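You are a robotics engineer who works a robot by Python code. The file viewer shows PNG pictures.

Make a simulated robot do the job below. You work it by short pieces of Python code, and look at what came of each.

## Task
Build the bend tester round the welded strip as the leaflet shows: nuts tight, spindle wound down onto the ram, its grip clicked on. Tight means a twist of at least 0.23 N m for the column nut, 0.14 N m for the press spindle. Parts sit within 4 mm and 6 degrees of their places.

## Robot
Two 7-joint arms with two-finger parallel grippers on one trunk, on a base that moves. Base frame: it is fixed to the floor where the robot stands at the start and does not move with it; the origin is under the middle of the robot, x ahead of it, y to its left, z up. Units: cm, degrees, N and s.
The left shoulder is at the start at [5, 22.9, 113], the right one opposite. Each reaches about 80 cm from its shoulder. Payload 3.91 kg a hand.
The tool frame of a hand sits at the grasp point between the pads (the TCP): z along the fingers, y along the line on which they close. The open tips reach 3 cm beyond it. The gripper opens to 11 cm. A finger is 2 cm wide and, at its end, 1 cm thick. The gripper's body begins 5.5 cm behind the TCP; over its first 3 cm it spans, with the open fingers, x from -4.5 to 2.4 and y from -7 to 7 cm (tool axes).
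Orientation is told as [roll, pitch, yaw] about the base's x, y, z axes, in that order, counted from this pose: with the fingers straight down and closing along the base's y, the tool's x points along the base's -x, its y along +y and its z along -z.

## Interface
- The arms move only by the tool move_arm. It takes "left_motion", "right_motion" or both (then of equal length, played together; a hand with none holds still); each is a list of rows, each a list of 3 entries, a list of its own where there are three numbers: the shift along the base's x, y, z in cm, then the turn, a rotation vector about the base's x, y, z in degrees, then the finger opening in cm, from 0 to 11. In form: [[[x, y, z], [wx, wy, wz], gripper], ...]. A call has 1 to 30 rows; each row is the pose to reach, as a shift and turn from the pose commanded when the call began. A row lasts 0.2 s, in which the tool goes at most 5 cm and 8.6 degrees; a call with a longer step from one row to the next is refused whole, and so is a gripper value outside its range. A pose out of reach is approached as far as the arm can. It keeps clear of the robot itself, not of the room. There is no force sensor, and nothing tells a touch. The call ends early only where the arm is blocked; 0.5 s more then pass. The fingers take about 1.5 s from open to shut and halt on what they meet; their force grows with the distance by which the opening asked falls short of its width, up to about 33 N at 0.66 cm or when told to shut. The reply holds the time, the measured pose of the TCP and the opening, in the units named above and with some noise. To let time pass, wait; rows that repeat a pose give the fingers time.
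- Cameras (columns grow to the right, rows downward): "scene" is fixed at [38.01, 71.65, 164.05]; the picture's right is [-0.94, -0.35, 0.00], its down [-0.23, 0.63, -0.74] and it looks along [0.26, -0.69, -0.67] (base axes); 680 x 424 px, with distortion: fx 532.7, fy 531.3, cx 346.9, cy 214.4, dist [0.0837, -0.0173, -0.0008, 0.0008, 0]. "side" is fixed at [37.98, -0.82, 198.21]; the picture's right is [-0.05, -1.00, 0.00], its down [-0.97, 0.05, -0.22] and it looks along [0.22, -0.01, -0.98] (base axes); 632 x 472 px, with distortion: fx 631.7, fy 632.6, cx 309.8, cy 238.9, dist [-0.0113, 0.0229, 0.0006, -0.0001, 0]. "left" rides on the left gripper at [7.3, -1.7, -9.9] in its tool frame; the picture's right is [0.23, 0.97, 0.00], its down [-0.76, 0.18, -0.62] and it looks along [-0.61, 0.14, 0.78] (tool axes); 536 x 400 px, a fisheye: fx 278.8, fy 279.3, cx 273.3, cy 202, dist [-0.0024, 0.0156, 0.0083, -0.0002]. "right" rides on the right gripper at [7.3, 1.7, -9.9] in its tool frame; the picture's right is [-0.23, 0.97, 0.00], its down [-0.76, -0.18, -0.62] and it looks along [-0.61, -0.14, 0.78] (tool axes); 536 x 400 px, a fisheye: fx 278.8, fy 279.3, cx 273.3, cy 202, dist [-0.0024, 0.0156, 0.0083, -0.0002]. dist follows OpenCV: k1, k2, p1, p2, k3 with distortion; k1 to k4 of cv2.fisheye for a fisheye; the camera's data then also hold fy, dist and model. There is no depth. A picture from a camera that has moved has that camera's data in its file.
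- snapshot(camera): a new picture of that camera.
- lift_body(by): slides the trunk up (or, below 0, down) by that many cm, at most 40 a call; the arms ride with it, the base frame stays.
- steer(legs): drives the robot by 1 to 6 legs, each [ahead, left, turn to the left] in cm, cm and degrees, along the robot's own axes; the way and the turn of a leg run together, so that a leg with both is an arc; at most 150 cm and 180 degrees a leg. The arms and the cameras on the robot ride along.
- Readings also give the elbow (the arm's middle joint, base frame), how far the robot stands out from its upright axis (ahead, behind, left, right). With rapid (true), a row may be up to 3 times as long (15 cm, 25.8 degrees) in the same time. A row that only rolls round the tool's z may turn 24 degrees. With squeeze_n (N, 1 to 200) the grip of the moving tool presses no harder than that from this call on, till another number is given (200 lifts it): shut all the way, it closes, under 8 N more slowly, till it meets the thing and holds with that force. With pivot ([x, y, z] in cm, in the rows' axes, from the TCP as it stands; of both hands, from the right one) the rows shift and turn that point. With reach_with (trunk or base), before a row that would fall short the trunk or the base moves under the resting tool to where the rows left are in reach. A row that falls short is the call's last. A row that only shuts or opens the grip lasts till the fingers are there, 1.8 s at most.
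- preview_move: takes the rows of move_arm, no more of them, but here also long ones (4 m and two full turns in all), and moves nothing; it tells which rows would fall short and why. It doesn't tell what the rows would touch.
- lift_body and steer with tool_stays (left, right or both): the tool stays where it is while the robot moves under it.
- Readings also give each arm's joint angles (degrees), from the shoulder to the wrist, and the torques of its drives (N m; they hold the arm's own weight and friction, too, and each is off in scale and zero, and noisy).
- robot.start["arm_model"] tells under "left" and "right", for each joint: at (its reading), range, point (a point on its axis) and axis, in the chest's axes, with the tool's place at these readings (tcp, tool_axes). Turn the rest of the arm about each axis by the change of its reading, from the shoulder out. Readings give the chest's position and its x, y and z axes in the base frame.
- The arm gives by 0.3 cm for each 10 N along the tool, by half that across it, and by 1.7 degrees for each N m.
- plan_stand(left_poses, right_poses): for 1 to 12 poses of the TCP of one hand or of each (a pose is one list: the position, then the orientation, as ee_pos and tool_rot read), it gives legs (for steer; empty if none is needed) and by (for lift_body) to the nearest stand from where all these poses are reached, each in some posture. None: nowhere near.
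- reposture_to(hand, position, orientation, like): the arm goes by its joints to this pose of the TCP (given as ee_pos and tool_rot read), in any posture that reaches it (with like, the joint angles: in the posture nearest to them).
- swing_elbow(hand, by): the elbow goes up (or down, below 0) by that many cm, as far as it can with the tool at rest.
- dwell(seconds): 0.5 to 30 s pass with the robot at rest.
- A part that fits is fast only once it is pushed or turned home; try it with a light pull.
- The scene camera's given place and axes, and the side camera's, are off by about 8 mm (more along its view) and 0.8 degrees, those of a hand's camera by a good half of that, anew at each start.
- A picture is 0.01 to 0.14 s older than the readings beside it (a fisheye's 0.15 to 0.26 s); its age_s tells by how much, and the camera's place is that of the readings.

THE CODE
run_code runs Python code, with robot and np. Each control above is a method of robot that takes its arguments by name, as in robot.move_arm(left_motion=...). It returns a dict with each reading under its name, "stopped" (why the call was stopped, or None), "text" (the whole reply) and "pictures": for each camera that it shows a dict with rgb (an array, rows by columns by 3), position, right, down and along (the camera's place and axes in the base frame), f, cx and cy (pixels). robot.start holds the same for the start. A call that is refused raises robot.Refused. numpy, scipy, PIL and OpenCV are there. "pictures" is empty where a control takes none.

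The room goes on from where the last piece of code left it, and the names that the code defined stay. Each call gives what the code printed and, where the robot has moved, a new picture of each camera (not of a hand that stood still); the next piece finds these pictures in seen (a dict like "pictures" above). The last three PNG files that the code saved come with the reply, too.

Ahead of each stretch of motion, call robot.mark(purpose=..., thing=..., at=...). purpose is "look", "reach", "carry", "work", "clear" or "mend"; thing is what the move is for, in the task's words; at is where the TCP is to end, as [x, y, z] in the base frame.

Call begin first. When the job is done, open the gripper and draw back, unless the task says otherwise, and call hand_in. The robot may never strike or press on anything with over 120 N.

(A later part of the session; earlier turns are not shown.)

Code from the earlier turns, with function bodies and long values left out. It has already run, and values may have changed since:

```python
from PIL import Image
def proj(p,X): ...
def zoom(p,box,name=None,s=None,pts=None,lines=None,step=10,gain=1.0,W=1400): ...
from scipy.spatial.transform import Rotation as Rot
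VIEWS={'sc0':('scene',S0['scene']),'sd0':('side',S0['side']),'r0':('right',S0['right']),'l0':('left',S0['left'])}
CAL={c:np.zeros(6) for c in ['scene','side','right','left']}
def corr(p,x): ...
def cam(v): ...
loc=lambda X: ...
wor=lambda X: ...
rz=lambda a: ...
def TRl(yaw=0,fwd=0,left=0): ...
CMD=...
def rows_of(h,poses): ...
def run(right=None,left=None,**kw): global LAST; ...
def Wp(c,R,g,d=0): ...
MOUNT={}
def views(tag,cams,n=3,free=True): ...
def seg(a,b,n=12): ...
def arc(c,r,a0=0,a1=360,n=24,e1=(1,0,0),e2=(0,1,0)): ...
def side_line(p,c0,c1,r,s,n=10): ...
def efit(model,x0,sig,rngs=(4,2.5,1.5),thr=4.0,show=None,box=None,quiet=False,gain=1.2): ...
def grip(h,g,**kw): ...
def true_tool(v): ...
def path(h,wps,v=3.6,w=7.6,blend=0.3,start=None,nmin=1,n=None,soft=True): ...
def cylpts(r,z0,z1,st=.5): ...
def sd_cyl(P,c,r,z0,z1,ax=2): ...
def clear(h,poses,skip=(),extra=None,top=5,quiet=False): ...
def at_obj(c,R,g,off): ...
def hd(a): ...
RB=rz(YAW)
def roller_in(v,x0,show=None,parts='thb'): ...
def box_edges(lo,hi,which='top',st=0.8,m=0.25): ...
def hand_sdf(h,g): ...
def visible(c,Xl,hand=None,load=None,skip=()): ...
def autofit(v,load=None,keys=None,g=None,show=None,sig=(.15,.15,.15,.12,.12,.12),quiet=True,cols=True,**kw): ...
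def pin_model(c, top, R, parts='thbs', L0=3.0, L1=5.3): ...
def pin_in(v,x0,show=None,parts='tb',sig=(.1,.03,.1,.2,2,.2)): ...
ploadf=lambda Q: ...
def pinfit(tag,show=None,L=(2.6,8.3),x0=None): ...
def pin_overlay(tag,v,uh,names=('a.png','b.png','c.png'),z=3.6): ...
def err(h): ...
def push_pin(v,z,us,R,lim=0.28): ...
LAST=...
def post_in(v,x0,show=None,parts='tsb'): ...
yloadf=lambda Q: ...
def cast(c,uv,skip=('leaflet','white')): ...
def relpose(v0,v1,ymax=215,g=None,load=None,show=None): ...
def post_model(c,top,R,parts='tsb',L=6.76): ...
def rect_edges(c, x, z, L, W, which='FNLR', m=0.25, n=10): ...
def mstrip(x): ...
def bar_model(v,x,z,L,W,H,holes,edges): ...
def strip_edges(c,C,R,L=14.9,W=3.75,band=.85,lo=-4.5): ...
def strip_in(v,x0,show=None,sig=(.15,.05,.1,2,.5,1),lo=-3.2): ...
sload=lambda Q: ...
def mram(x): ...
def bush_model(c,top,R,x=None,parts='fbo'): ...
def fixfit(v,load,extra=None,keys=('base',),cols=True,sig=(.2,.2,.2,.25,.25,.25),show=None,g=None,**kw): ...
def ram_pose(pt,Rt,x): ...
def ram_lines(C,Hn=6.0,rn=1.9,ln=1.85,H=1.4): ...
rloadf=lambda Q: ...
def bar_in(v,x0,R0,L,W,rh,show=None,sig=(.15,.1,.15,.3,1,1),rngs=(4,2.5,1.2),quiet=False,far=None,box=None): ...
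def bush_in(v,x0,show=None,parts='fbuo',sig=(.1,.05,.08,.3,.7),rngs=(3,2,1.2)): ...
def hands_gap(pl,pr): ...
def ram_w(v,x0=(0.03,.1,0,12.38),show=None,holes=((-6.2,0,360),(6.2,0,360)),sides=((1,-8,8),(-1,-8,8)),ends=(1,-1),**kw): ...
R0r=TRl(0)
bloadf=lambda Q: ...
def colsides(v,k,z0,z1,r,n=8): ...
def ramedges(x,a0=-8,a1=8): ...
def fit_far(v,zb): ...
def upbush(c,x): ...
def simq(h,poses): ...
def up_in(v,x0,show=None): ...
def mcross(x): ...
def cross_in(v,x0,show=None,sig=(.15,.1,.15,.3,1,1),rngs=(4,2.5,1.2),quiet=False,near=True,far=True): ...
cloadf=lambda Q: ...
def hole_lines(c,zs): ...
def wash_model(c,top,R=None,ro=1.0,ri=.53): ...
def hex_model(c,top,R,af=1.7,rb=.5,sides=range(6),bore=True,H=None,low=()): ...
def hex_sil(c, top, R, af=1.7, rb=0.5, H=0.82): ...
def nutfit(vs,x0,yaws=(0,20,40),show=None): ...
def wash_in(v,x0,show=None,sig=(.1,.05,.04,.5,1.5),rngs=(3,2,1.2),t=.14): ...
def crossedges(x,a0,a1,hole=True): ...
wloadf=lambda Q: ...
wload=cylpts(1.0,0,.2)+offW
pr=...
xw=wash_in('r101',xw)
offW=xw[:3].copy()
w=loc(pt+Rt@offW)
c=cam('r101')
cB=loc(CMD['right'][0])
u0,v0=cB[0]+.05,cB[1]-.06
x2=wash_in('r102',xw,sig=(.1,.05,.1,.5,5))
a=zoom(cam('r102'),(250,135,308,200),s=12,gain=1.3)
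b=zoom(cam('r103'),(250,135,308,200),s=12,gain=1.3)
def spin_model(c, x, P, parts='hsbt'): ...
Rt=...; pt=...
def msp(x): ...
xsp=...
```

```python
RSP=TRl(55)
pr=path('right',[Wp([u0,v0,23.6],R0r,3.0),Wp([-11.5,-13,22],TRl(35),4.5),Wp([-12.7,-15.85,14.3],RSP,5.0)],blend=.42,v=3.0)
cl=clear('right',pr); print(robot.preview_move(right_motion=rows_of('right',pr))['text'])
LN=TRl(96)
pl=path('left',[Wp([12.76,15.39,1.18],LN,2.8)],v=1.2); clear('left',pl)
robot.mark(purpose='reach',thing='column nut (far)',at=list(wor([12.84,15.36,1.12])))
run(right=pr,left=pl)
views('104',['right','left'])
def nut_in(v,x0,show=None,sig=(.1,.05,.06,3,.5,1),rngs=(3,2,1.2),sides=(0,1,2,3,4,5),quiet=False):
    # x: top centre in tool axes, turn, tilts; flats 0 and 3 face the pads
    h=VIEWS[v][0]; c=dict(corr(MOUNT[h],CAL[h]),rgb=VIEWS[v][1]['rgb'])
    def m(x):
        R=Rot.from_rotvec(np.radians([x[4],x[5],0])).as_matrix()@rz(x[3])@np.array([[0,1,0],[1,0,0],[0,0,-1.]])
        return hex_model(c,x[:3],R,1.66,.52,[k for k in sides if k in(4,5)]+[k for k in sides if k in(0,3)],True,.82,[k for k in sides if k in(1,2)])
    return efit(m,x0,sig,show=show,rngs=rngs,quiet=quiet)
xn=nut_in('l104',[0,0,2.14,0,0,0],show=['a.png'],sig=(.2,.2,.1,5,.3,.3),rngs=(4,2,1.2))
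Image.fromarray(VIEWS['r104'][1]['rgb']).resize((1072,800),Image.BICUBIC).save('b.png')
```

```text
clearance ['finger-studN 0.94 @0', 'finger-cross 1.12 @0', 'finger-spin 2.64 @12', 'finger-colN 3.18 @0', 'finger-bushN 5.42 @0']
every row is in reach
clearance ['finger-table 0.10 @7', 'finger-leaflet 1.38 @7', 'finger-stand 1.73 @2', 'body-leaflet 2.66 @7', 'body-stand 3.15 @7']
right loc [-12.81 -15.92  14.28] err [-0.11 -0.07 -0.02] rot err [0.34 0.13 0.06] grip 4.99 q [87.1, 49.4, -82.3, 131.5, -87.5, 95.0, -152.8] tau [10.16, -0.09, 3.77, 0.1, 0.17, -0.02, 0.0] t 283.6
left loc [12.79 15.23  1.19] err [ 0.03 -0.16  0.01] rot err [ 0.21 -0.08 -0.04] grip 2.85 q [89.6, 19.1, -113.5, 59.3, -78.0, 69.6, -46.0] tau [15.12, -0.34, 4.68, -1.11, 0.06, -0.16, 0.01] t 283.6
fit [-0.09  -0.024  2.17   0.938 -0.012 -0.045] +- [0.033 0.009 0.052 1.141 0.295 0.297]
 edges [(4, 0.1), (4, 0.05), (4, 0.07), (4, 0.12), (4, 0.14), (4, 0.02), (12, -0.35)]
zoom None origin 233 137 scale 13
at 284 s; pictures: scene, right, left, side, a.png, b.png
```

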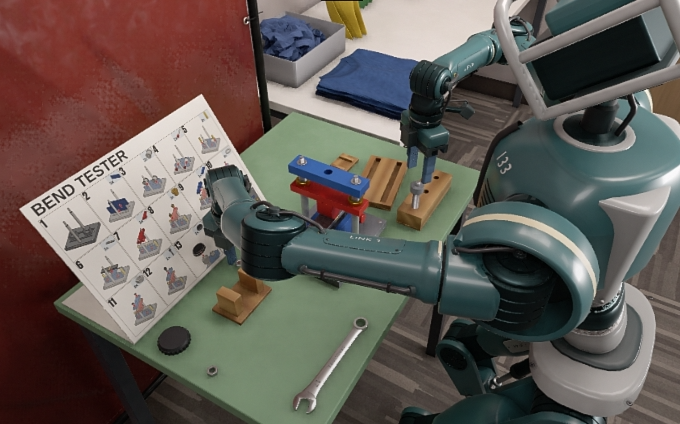

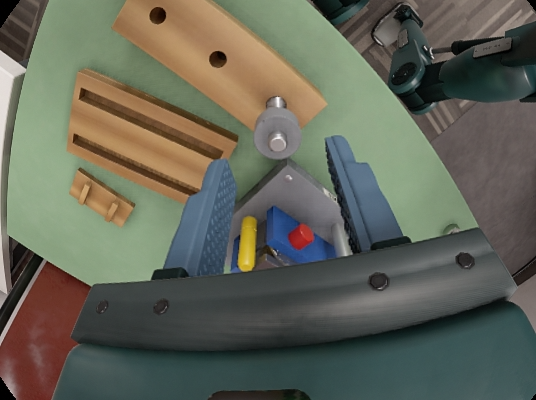

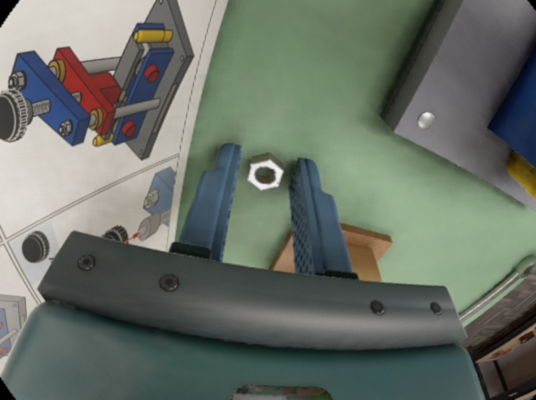

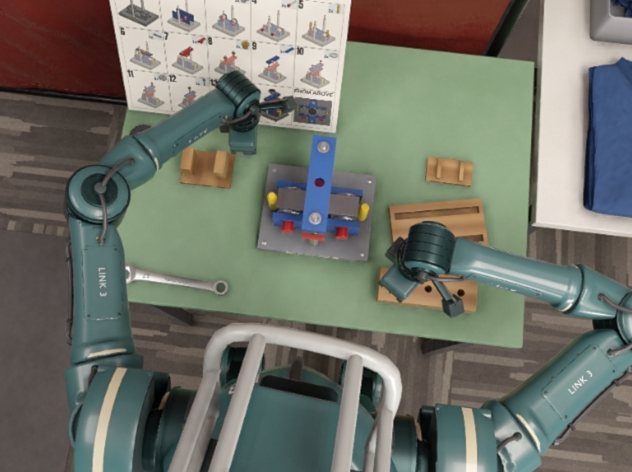

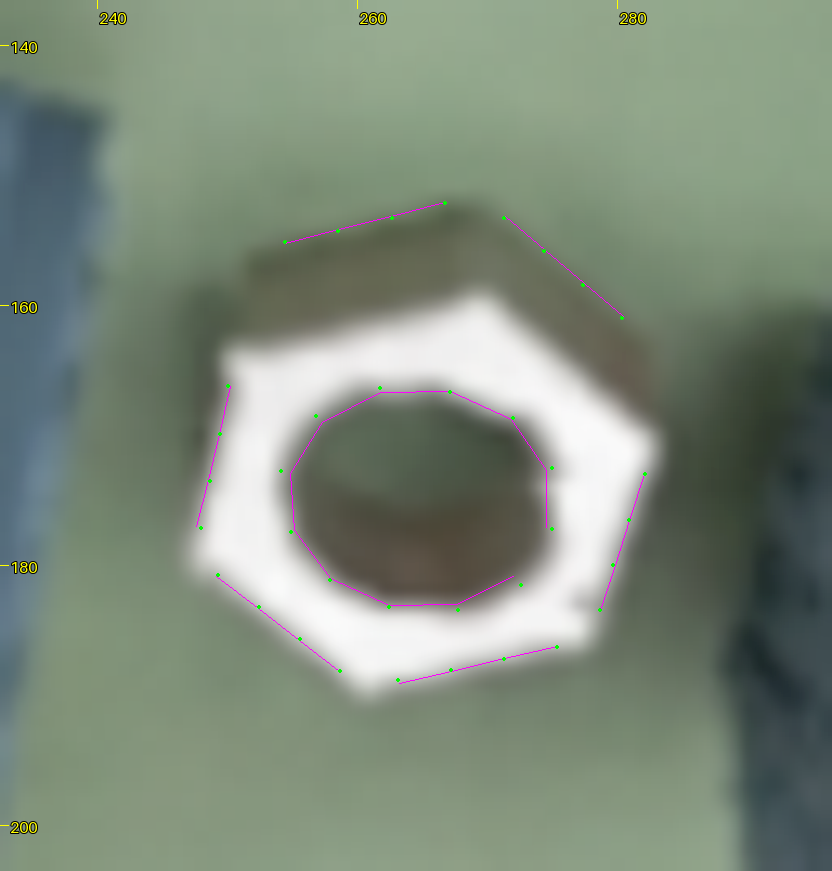

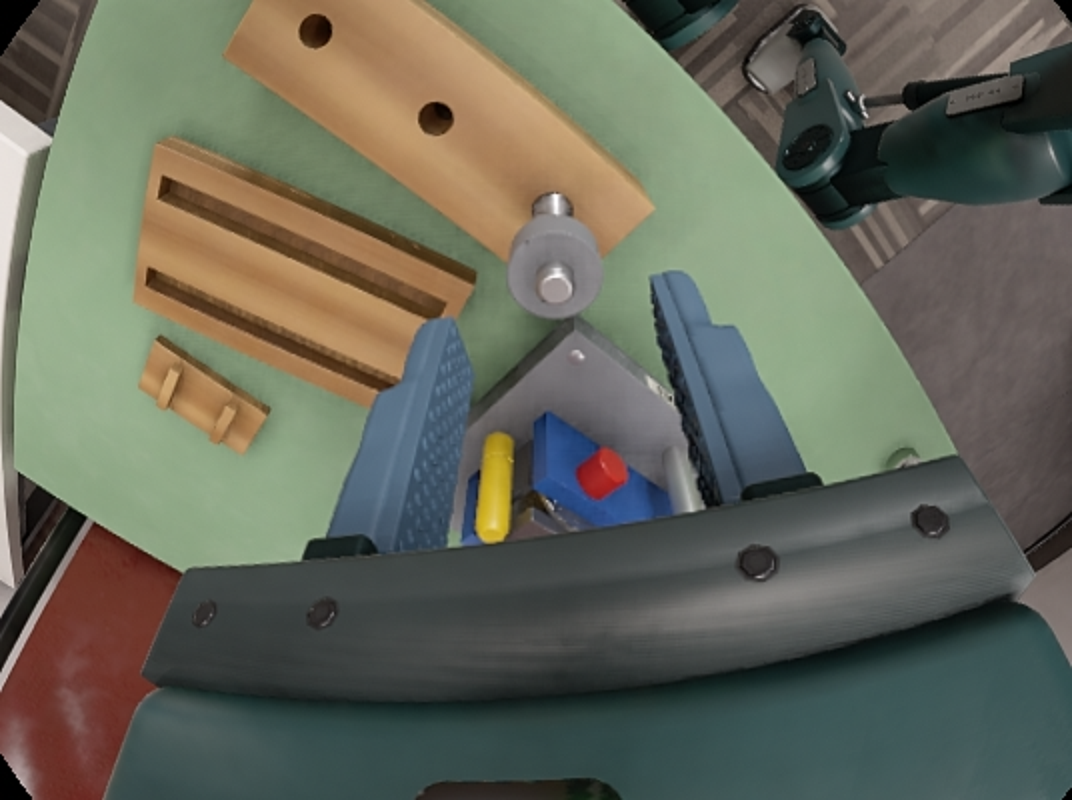

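```python
run(left=[Wp([12.76,15.46,1.16],LN,2.8),Wp([12.76,15.46,1.16],LN,0)])
views('105',['left'])
xn=nut_in('l105',[0,0,2.15,0,0,0],show=['a.png'],sig=(.2,.2,.08,3,.3,.3),rngs=(4,2,1.2),sides=(1,2,4,5))
offN=xn[:3].copy(); nload=cylpts(1.0,0,.82)+offN
def yawpath(h,wps,v=3.0,w=8.0,blend=.4,**kw):
    # waypoints: (local position, yaw, opening); the yaw may run over 180 degrees
    P=[Wp(c,TRl(y),g) for c,y,g in wps]
    return path(h,P,v=v,w=w,blend=blend,**kw)
pl=yawpath('left',[([12.5,15.3,12],105,0),([8.5,7,25],190,0),([6.3,.5,25],262,0),([6.12,.1,22.9],276,0)])
cl=clear('left',pl,extra=nload,skip=('table',),top=6); hands_gap(pl[::3],[CMD['right']]); print(len(pl),robot.preview_move(left_motion=rows_of('left',pl[:30]))['text']); simq('left',pl)
```

```text
left loc [12.76 15.4   1.13] err [-0.   -0.06 -0.03] rot err [ 0.22 -0.18 -0.04] grip 1.63 q [89.7, 19.4, -113.5, 59.6, -78.1, 69.6, -45.9] tau [14.89, -0.64, 4.79, -1.13, 0.12, -0.09, -0.02] t 284.3
fit [ 0.025 -0.004  2.149  0.039 -0.032  0.019] +- [0.033 0.012 0.054 1.325 0.299 0.295]
 edges [(4, 0.12), (4, 0.26), (4, 0.08), (4, 0.05), (12, -0.29)]
zoom None origin 235 135 scale 13
clearance ['finger-studF 1.02 @28', 'load-studF 1.30 @28', 'finger-stand 2.26 @0', 'finger-cross 2.42 @28', 'load-cross 2.65 @28', 'finger-leaflet 3.11 @0']
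hands gap [30.8 29.6 27.3 24.8 22.3 21.  19.2 16.9 14.5 14. ]
29 every row is in reach
0 [  88.   21. -108.   61.  -82.   73.  -44.] 0.0 39
4 [ 95.  24. -99.  66. -83.  85. -29.] 0.0 30
8 [ 101.   21. -100.   68.  -78.   89.    6.] 0.0 26
12 [ 108.   18. -101.   68.  -72.   91.   41.] 0.0 24
16 [ 112.   14. -103.   67.  -68.   92.   76.] 0.0 23
20 [ 113.   10. -104.   67.  -65.   90.  110.] 0.0 25
24 [ 115.    6. -107.   67.  -62.   87.  144.] 0.0 28
28 [ 115.    6. -110.   68.  -60.   85.  152.] 0.0 20
at 284 s; pictures: scene, left, side, a.png
```

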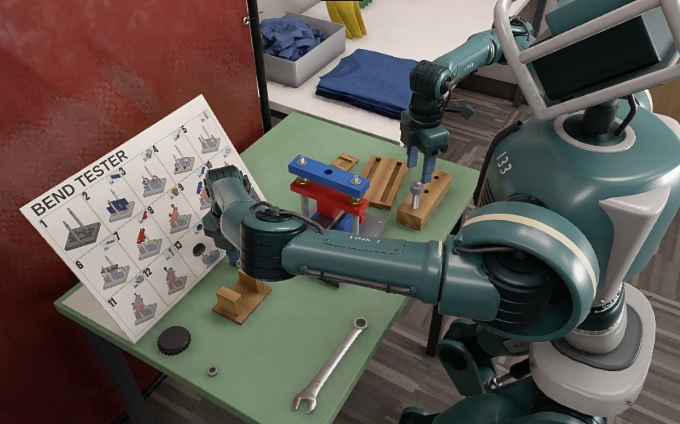

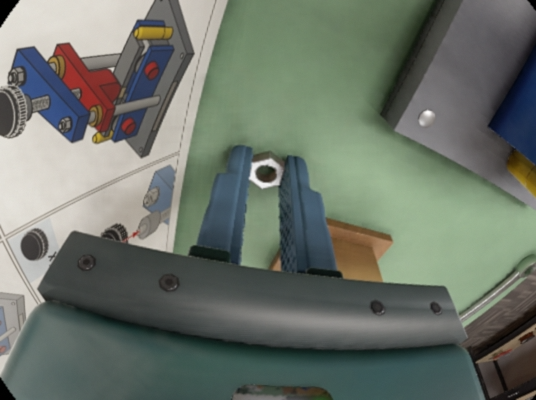

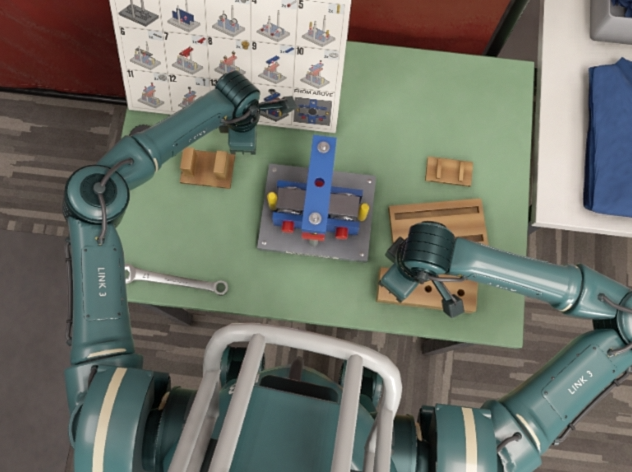

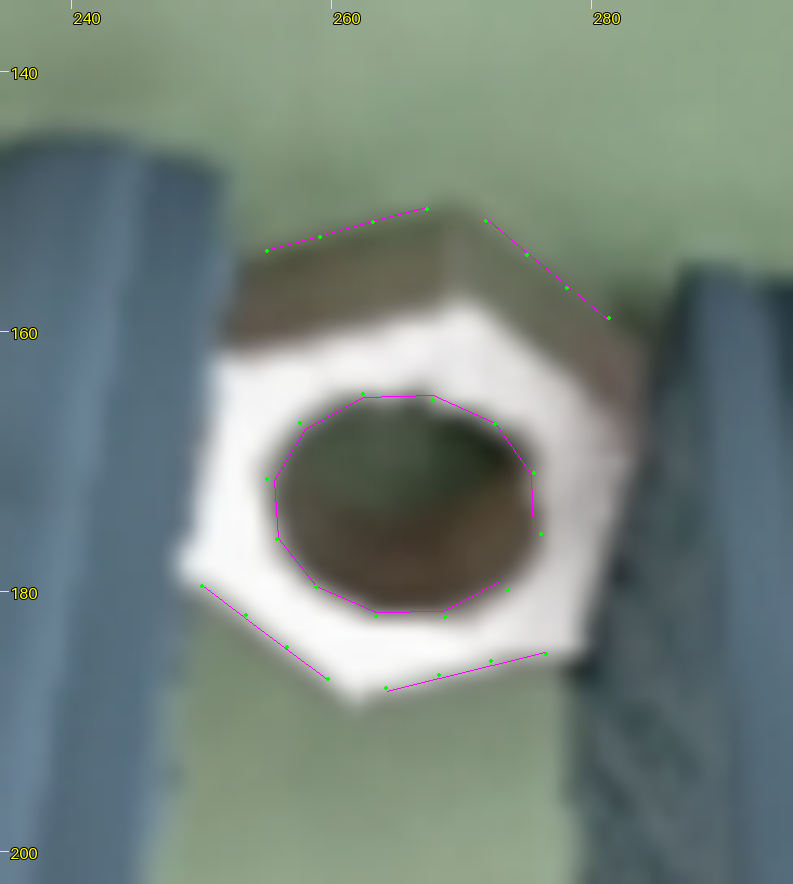

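```python
robot.mark(purpose='carry',thing='column nut (far)',at=list(wor([6.2,0,21.8])))
run(left=pl)
print([l for l in LAST['text'].split('\n') if 'allow' in l])
views('106',['left','scene','side'])
xn=nut_in('l106',xn,sig=(.1,.05,.05,2,.5,2),sides=(1,2,4,5)); offN=xn[:3].copy()
nloadf=lambda Q:sd_cyl(Q,offN[:2],1.0,offN[2],offN[2]+.82)
Image.fromarray(VIEWS['l106'][1]['rgb']).resize((1072,800),Image.BICUBIC).save('b.png')
pt,Rt=fixfit('l106',nloadf,cols=False,extra=[seg([-5,2,17.58],[4,2,17.58],12),seg([-5,-2,17.58],[3,-2,17.58],12),seg([7.3,2,17.58],[8,2,17.58],3),arc([0,0,17.58],.85,0,360,16),arc([-6.2,-.01,19.0],.39,0,360,12),arc([6.21,0,17.74],1.0,30,150,10)],rngs=(5,3,1.5),show=['a.png'])
print('nut bottom',loc(pt+Rt@(offN+[0,0,.82])))
c=cam('l106'); zoom(c,(240,125,295,195),'c.png',s=14,lines=[proj(c,wor(arc([6.21,-.01,z],r)[0])) for z,r in((19,.39),(17.75,.5))],gain=1.2)
```

```text
left loc [ 6.16 -0.04 22.77] err [ 0.04 -0.14 -0.13] rot err [ 0.07  0.31 -0.24] grip 1.62 q [122.7, 1.4, -124.3, 66.8, -45.8, 78.0, 145.7] tau [12.73, 1.32, 3.83, -3.71, 0.06, -0.05, -0.05] t 290.2
["left joints allow a turn about the tool's z of: [320.0, -40.0]"]
fit [-0.082  0.014  2.34   0.132  0.046  0.847] +- [0.055 0.014 0.092 1.326 0.493 1.308]
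 edges [(4, 0.3), (4, 0.34), (4, 0.27), (4, 0.1), (12, -0.11)]
fit [ 0.063 -0.009 -0.037 -0.023 -0.068  0.229] +- [0.032 0.053 0.023 0.18  0.095 0.056]
 edges [(7, -0.18), (14, 0.03), (12, -0.36), (12, 0.07), (3, -0.07), (16, 0.17), (12, -0.29), (10, -0.21)]
zoom None origin 51 0 scale 3
l106 tool loc [ 6.21  0.08 22.88] vs cmd [ 0.09 -0.02 -0.02] rot [ 0.11  0.25 -0.44]
nut bottom [ 6.22  0.   19.72]
zoom c.png origin 240 125 scale 14
at 290 s; pictures: scene, left, side, b.png, a.png, c.png
```

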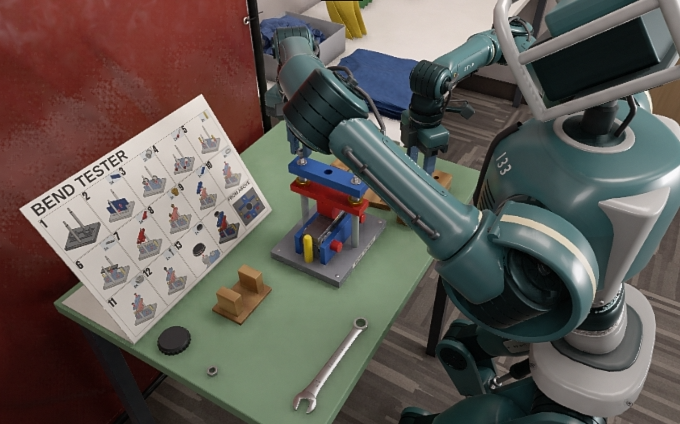

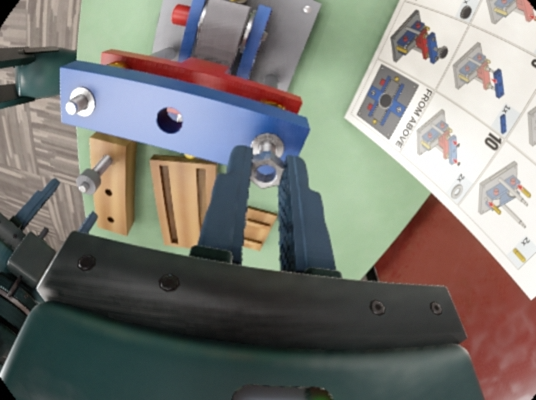

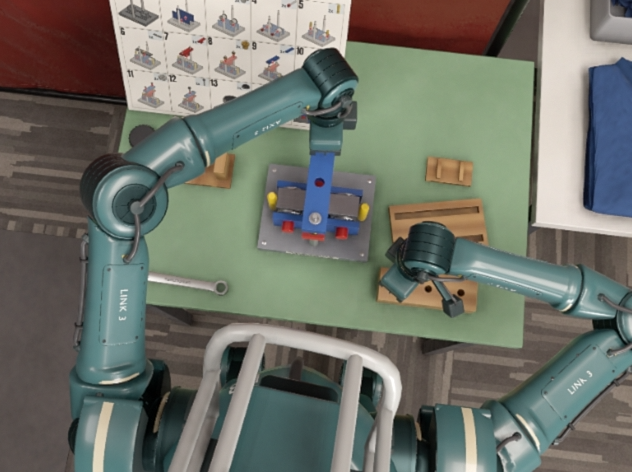

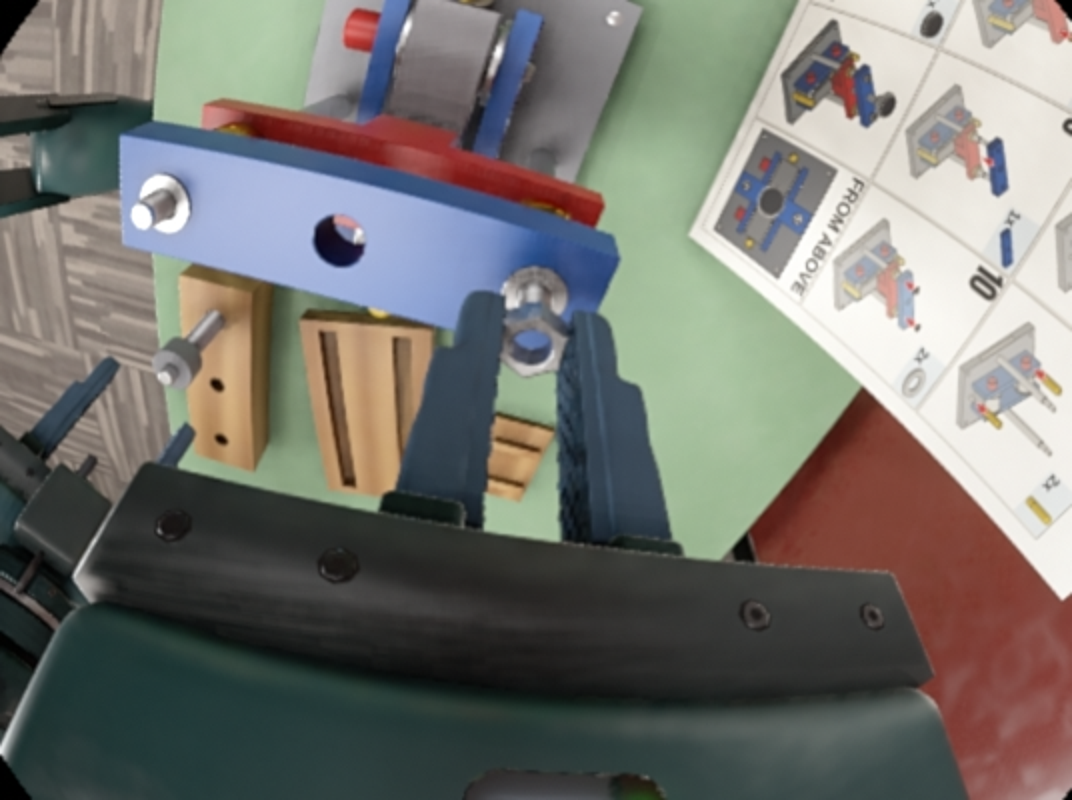

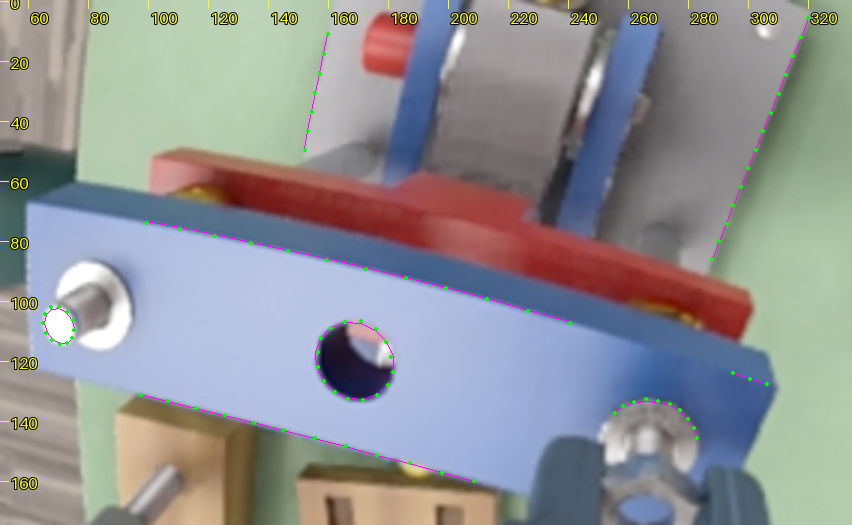

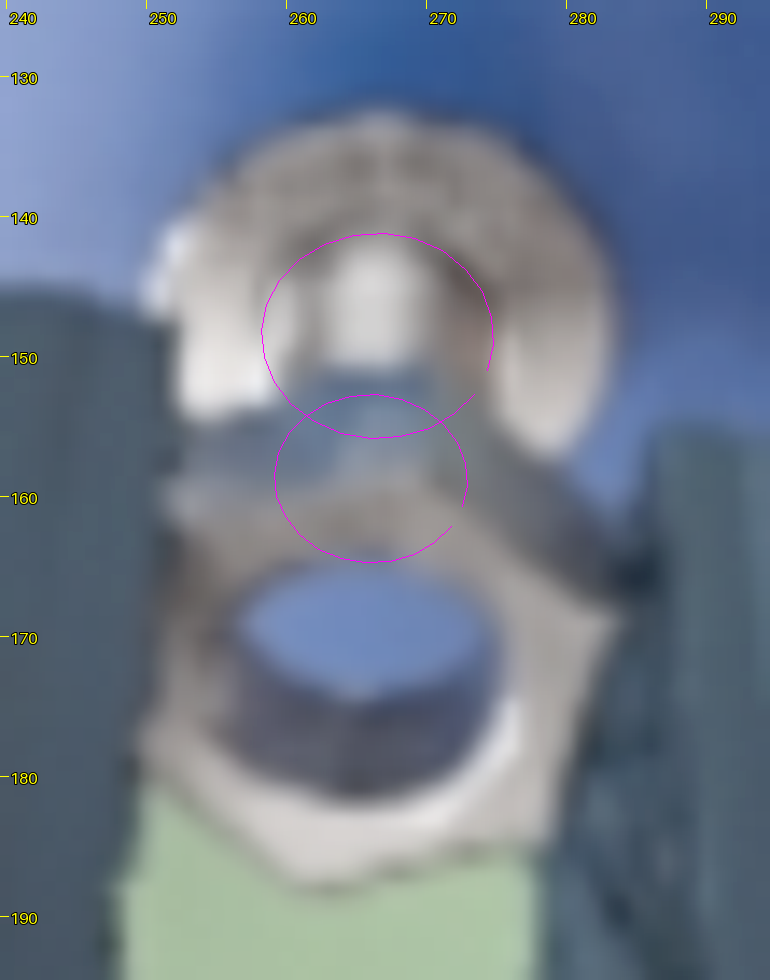

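```python
offN=np.array([.02,0,2.15]); YN=276.
u0,v0=6.12,0.0
run(left=path('left',[Wp([u0,v0,22.15],TRl(YN),0)],n=4))
def farfit(v,show=None,quiet=True):
    views(v,['left'],free=False)
    pt,Rt=fixfit('l'+v,nloadf,cols=False,extra=[seg([-5,2,17.58],[4,2,17.58],12),seg([-5,-2,17.58],[3,-2,17.58],12),seg([7.3,2,17.58],[8,2,17.58],3),arc([0,0,17.58],.85,0,360,16),arc([-6.2,-.01,19.0],.39,0,360,12),arc([6.21,0,17.74],1.0,30,150,10)],rngs=(5,3,1.5),show=show,quiet=quiet)
    b=loc(pt+Rt@(offN+[0,0,.82])); print('nut bottom',b); return b
b=farfit('107')
c=cam('l107'); zoom(c,(240,125,295,195),'c.png',s=14,lines=[proj(c,wor(arc([6.21,-.01,z],r)[0])) for z,r in((19,.39),(17.75,.5))],gain=1.2)
```

```text
left loc [ 6.32 -0.14 21.95] err [ 0.2  -0.14 -0.2 ] rot err [0.27 0.33 0.26] grip 1.62 q [122.1, 1.1, -124.6, 67.1, -46.1, 77.1, 146.5] tau [12.82, 1.65, 3.69, -3.24, 0.08, -0.13, 0.02] t 291.1
l107 tool loc [ 6.2  -0.08 22.17] vs cmd [ 0.08 -0.08  0.02] rot [0.12 0.26 0.18]
nut bottom [ 6.19 -0.06 19.2 ]
zoom c.png origin 240 125 scale 14
at 291 s; pictures: scene, left, side, c.png
```

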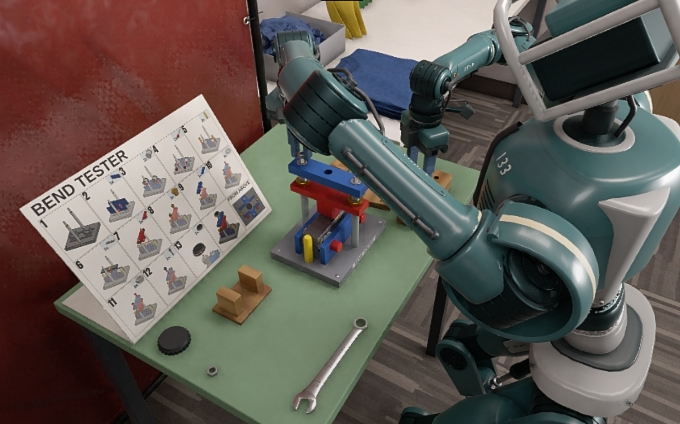

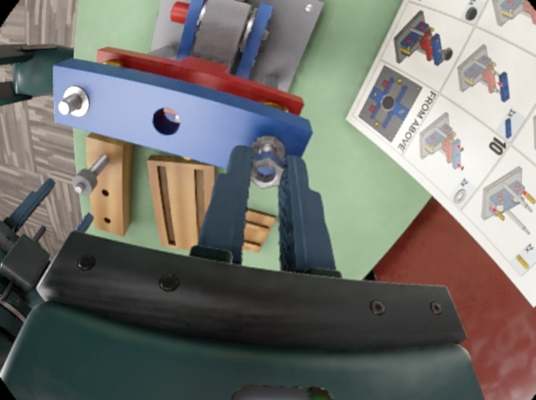

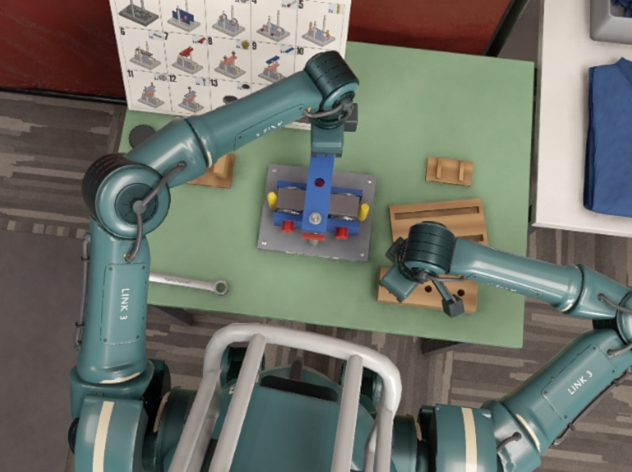

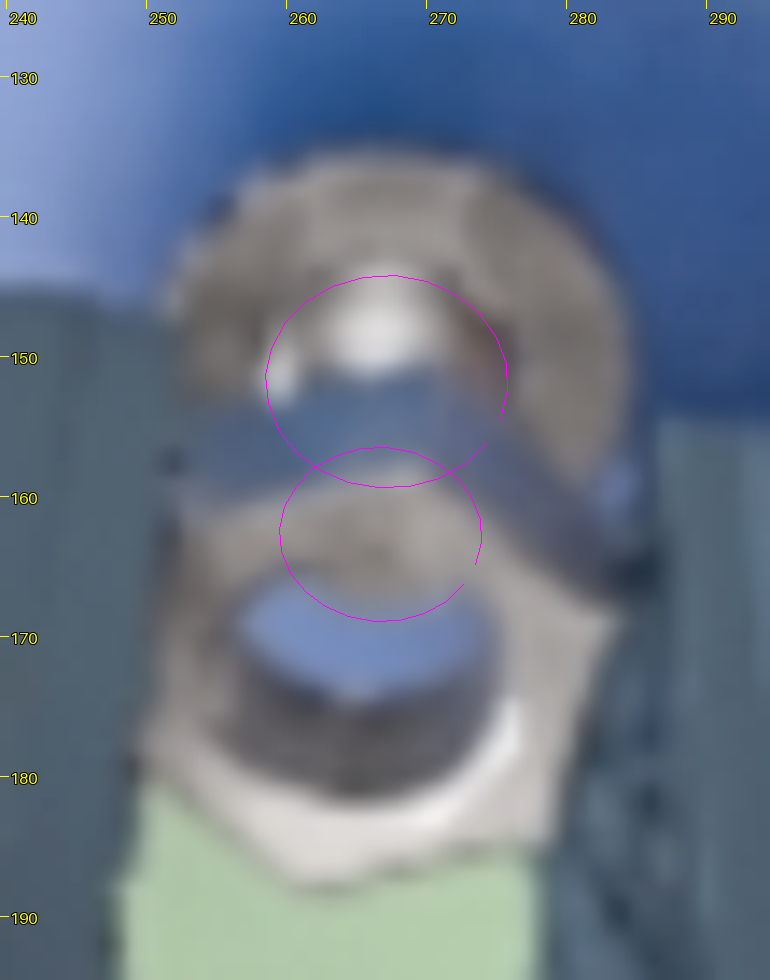

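```python
import inspect
import os,glob
print(sorted(glob.glob('*.png'),key=os.path.getmtime)[:80]); print(os.getcwd())
print(list(VIEWS.keys()))
b=farfit('108',show=['a.png'])
zoom(VIEWS['l108'][1],(0,0,536,400),'b.png',s=2,step=50)
print(xsp, offN, YN)
```

```text
['a0.png', 'a1.png', 'c0.png', 'side.png', 'scene.png', 'right.png', 'l46.png', 'r46.png', 'l50.png', 'r50.png', 'l54.png', 'r54.png', 'l56.png', 'r56.png', 'l63.png', 'r63.png', 'l64.png', 'r64.png', 'l72.png', 'r72.png', 'l74.png', 'r74.png', 'x.png', 'b.png', 'a.png', 'c.png']
/workdir/runs/start0
['sc0', 'sd0', 'r0', 'l0', 'r1', 'l1', 'r2', 'l2', 'r3', 'r4', 'r5', 'sc5', 'sd5', 'r6', 'sc6', 'sd6', 'r7', 'sc7', 'sd7', 'r8', 'sc8', 'sd8', 'r9', 'sc9', 'sd9', 'r10', 'sc10', 'sd10', 'r11', 'sc11', 'sd11', 'r12', 'sc12', 'sd12', 'r13', 'r14', 'sc14', 'sd14', 'r15', 'sc15', 'sd15', 'r16', 'sc16', 'sd16', 'r17', 'sc17', 'sd17', 'r18', 'sc18', 'sd18', 'r19', 'sc19', 'sd19', 'r20', 'sc20', 'sd20', 'r21', 'sc21', 'sd21', 'r22', 'sc22', 'sd22', 'r23', 'sc23', 'sd23', 'r24', 'r25', 'r26', 'sc26', 'sd26', 'r27', 'sc27', 'sd27', 'r28', 'r29', 'sc29', 'sd29', 'r30', 'sc30', 'sd30', 'r31', 'sc31', 'sd31', 'r32', 'sc32', 'sd32', 'r33', 'sc33', 'sd33', 'r34', 'sc34', 'sd34', 'r35', 'sc35', 'sd35', 'r36', 'sc36', 'sd36', 'r37', 'sc37', 'sd37', 'r38', 'l38', 'sc38', 'sd38', 'r39', 'sc39', 'sd39', 'r40', 'sc40', 'sd40', 'r41', 'sc41', 'sd41', 'r42', 'sc42', 'r42b', 'r43', 'r44', 'r45', 'r46', 'l46', 'sd46', 'sc46', 'l47', 'sc47', 'sd47', 'l48', 'sc48', 'sd48', 'l49', 'sc49', 'r50', 'l50', 'sd50', 'sc50', 'r51', 'r52', 'sc52', 'sd52', 'r53', 'sc53', 'sd53', 'r54', 'l54', 'sd54', 'sc54', 'l55', 'r56', 'l56', 'sd56', 'sc56', 'l57', 'sd57', 'sc57', 'l58', 'l59', 'sc59', 'l60', 'sc60', 'l61', 'sc61', 'r62', 'r63', 'l63', 'sd63',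 'sc63', 'r64', 'l64', 'l65', 'l66', 'sc66', 'sd66', 'l67', 'l68', 'r68', 'l69', 'r70', 'r71', 'r72', 'l72', 'sd72', 'sc72', 'l73', 'l74', 'r74', 'l75', 'r75', 'l76', 'sc76', 'sd76', 'l77', 'l78', 'sd78', 'l79', 'l80', 'sd80', 'l81', 'l82', 'sd82', 'l83', 'sd83', 'l84', 'sd84', 'l85', 'sd85', 'sc85', 'l86', 'l87', 'sd87', 'sc87', 'l88', 'l89', 'sd89', 'l90', 'l91', 'l92', 'sd92', 'sc92', 'r93', 'l93', 'sd93', 'sc93', 'r94', 'r95', 'r96', 'r97', 'r98', 'r99', 'r100', 'r101', 'r102', 'r103', 'sd103', 'sc103', 'r104', 'l104', 'l105', 'l106', 'sc106', 'sd106', 'l107']
zoom None origin 44 0 scale 3
l108 tool loc [ 6.2  -0.09 22.17] vs cmd [ 0.08 -0.09  0.02] rot [0.16 0.25 0.2 ]
nut bottom [ 6.19 -0.06 19.2 ]
zoom b.png origin 0 0 scale 2
[-12.79 -15.94   8.18  -0.85  -1.29   1.48   1.56   0.57   0.84   0.72] [0.02 0.   2.15] 276.0
at 291 s; pictures: a.png, b.png
```

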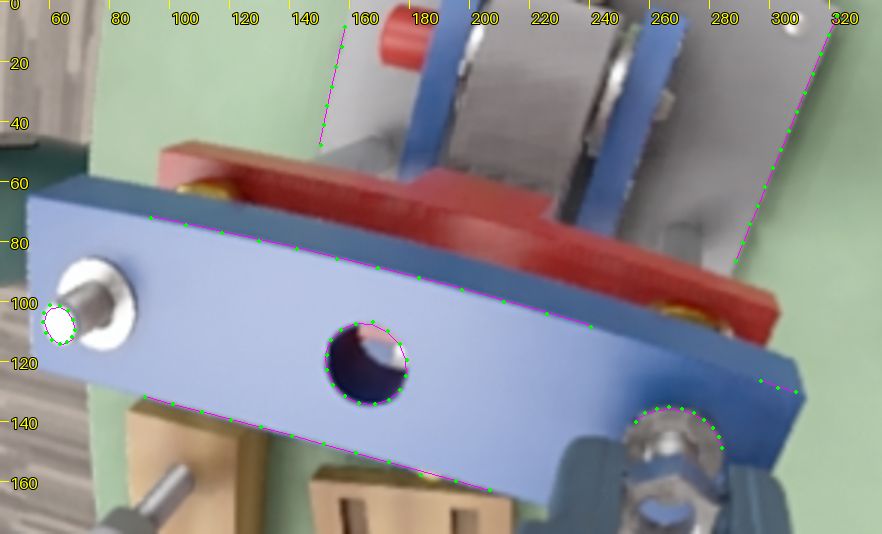

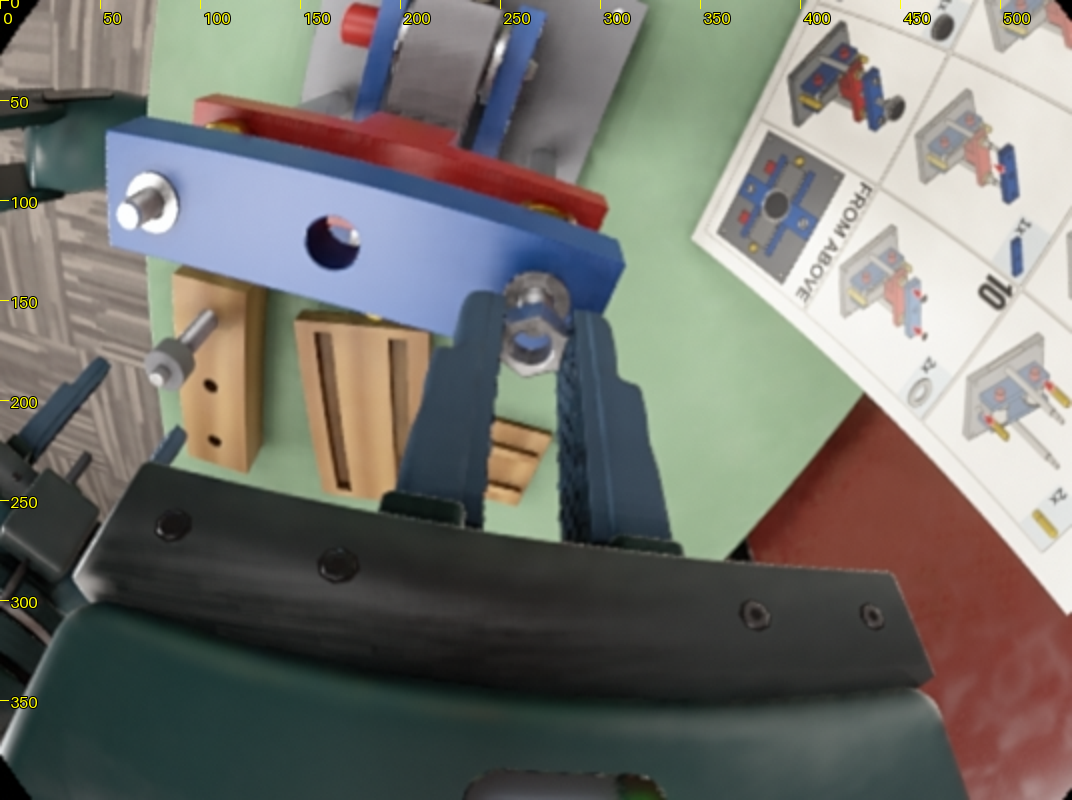

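```python
robot.mark(purpose='carry',thing='column nut',at=[float(a) for a in wor([6.13,.04,21.65])])
P=path('left',[Wp([6.13,.05,22.05],TRl(YN),0),Wp([6.13,.05,21.65],TRl(YN),0)],v=.2)
print(len(P)); r=run(left=P)
print(err('left')); b=farfit('109'); relpose('l108','l109',load=nloadf)
zoom(VIEWS['l109'][1],(200,100,340,220),'a.png',step=20)
```

```text
7
left loc [ 6.24 -0.01 21.59] err [ 0.11 -0.06 -0.06] rot err [0.27 0.33 0.26] grip 1.62 q [121.8, 1.3, -124.8, 67.6, -46.3, 76.5, 146.6] tau [12.99, 2.02, 3.95, -3.44, 0.11, -0.05, -0.01] t 292.6
[ 0.11 -0.06 -0.06]
l109 tool loc [ 6.22  0.04 21.61] vs cmd [ 0.09 -0.01 -0.04] rot [0.12 0.28 0.11]
nut bottom [ 6.2   0.06 18.64]
rel l108 -> l109 [ 0.009  0.117 -0.58   0.046  0.052  0.003] n 2359 rms 2.4685259081212223
zoom a.png origin 200 100 scale 9
at 293 s; pictures: scene, left, side, a.png
```

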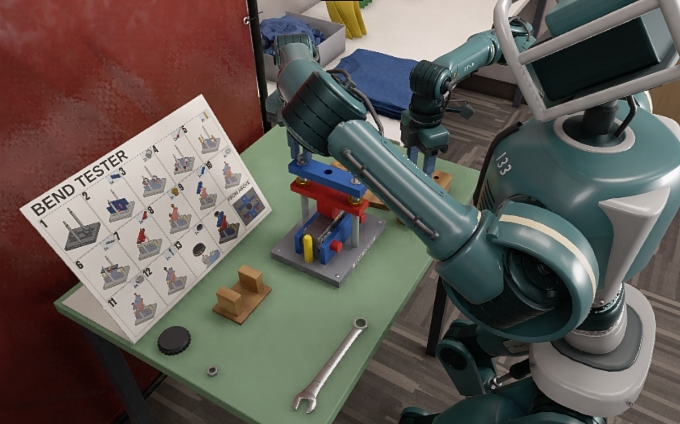

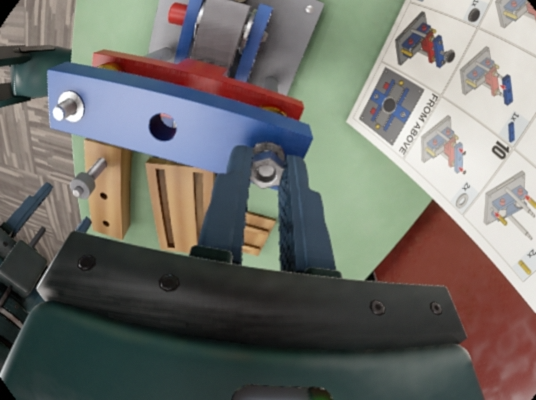

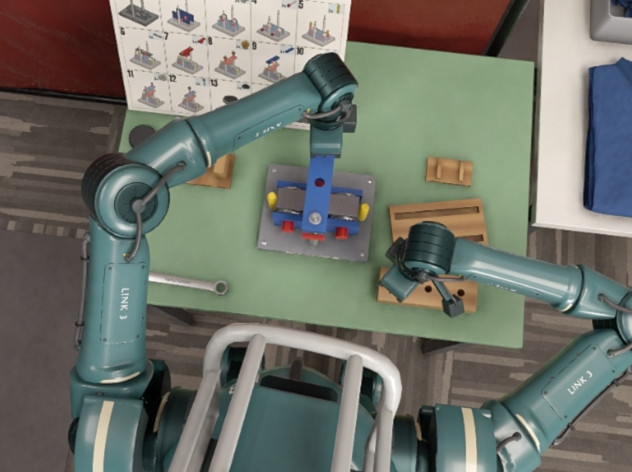

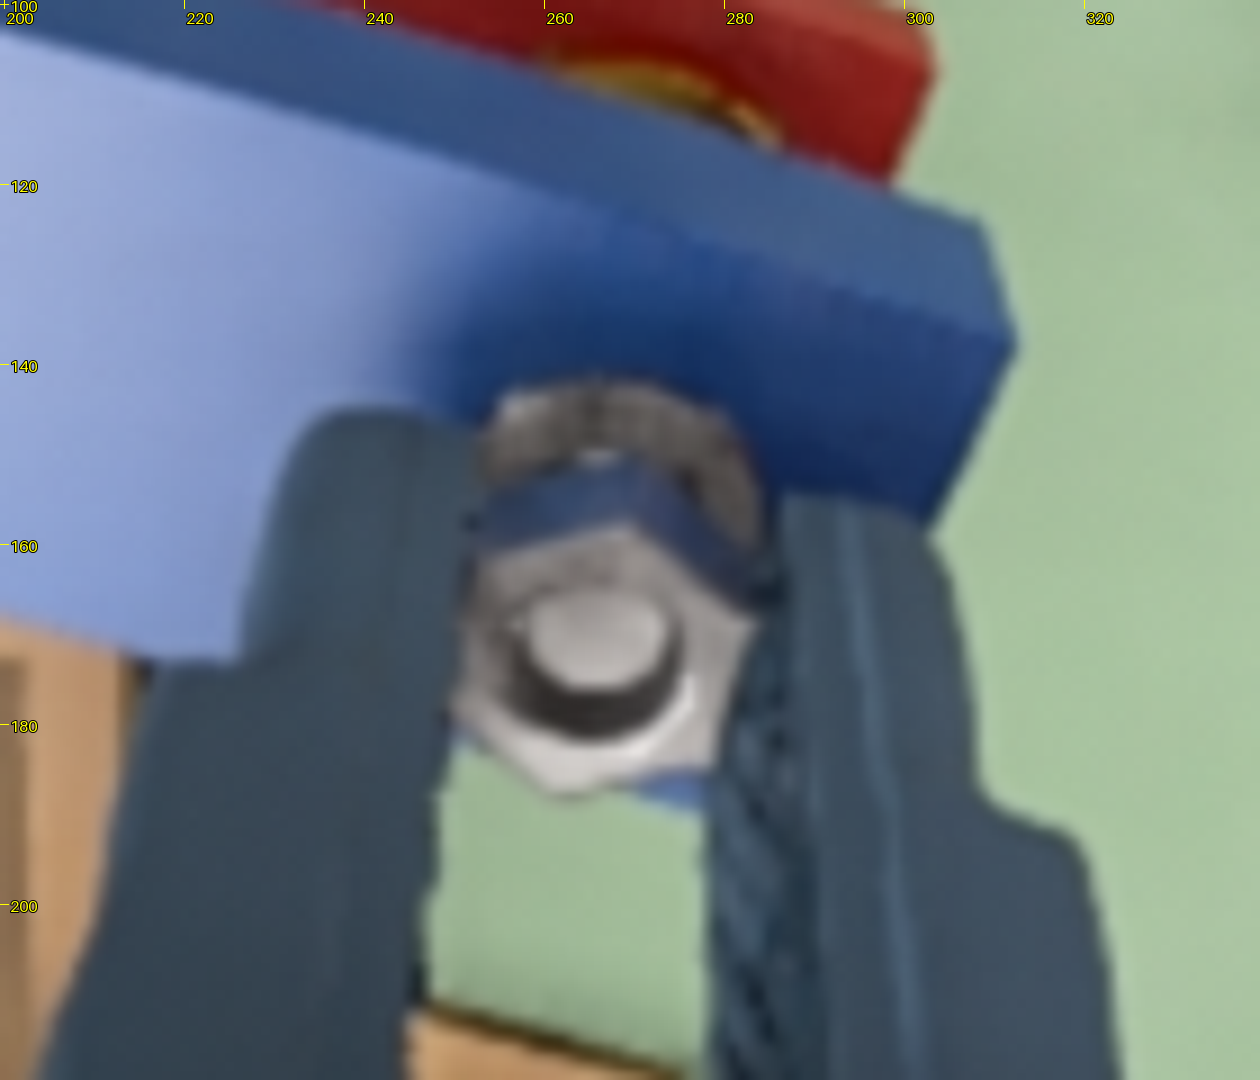

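```python
robot.mark(purpose='carry',thing='column nut',at=[float(a) for a in wor([6.13,.02,21.25])])
P=path('left',[Wp([6.13,.02,21.25],TRl(YN),0)],v=.2)
print(len(P)); r=run(left=P)
print(err('left')); b=farfit('110'); relpose('l109','l110',load=nloadf)
zoom(VIEWS['l110'][1],(200,100,340,220),'a.png',step=20)
```

```text
6
left loc [ 6.16 -0.03 21.4 ] err [ 0.03 -0.05  0.15] rot err [0.27 0.33 0.26] grip 1.62 q [121.5, 1.3, -124.9, 67.5, -46.5, 76.3, 146.6] tau [11.48, 1.02, 3.53, -2.92, 0.14, -0.6, -0.01] t 293.9
[ 0.03 -0.05  0.15]
l110 tool loc [ 6.23  0.05 21.39] vs cmd [0.1  0.03 0.14] rot [0.07 0.23 0.16]
nut bottom [ 6.22  0.07 18.42]
rel l109 -> l110 [ 0.023  0.009 -0.236  0.001  0.027  0.018] n 2382 rms 1.742891488187503
zoom a.png origin 200 100 scale 9
at 294 s; pictures: scene, side, a.png
```

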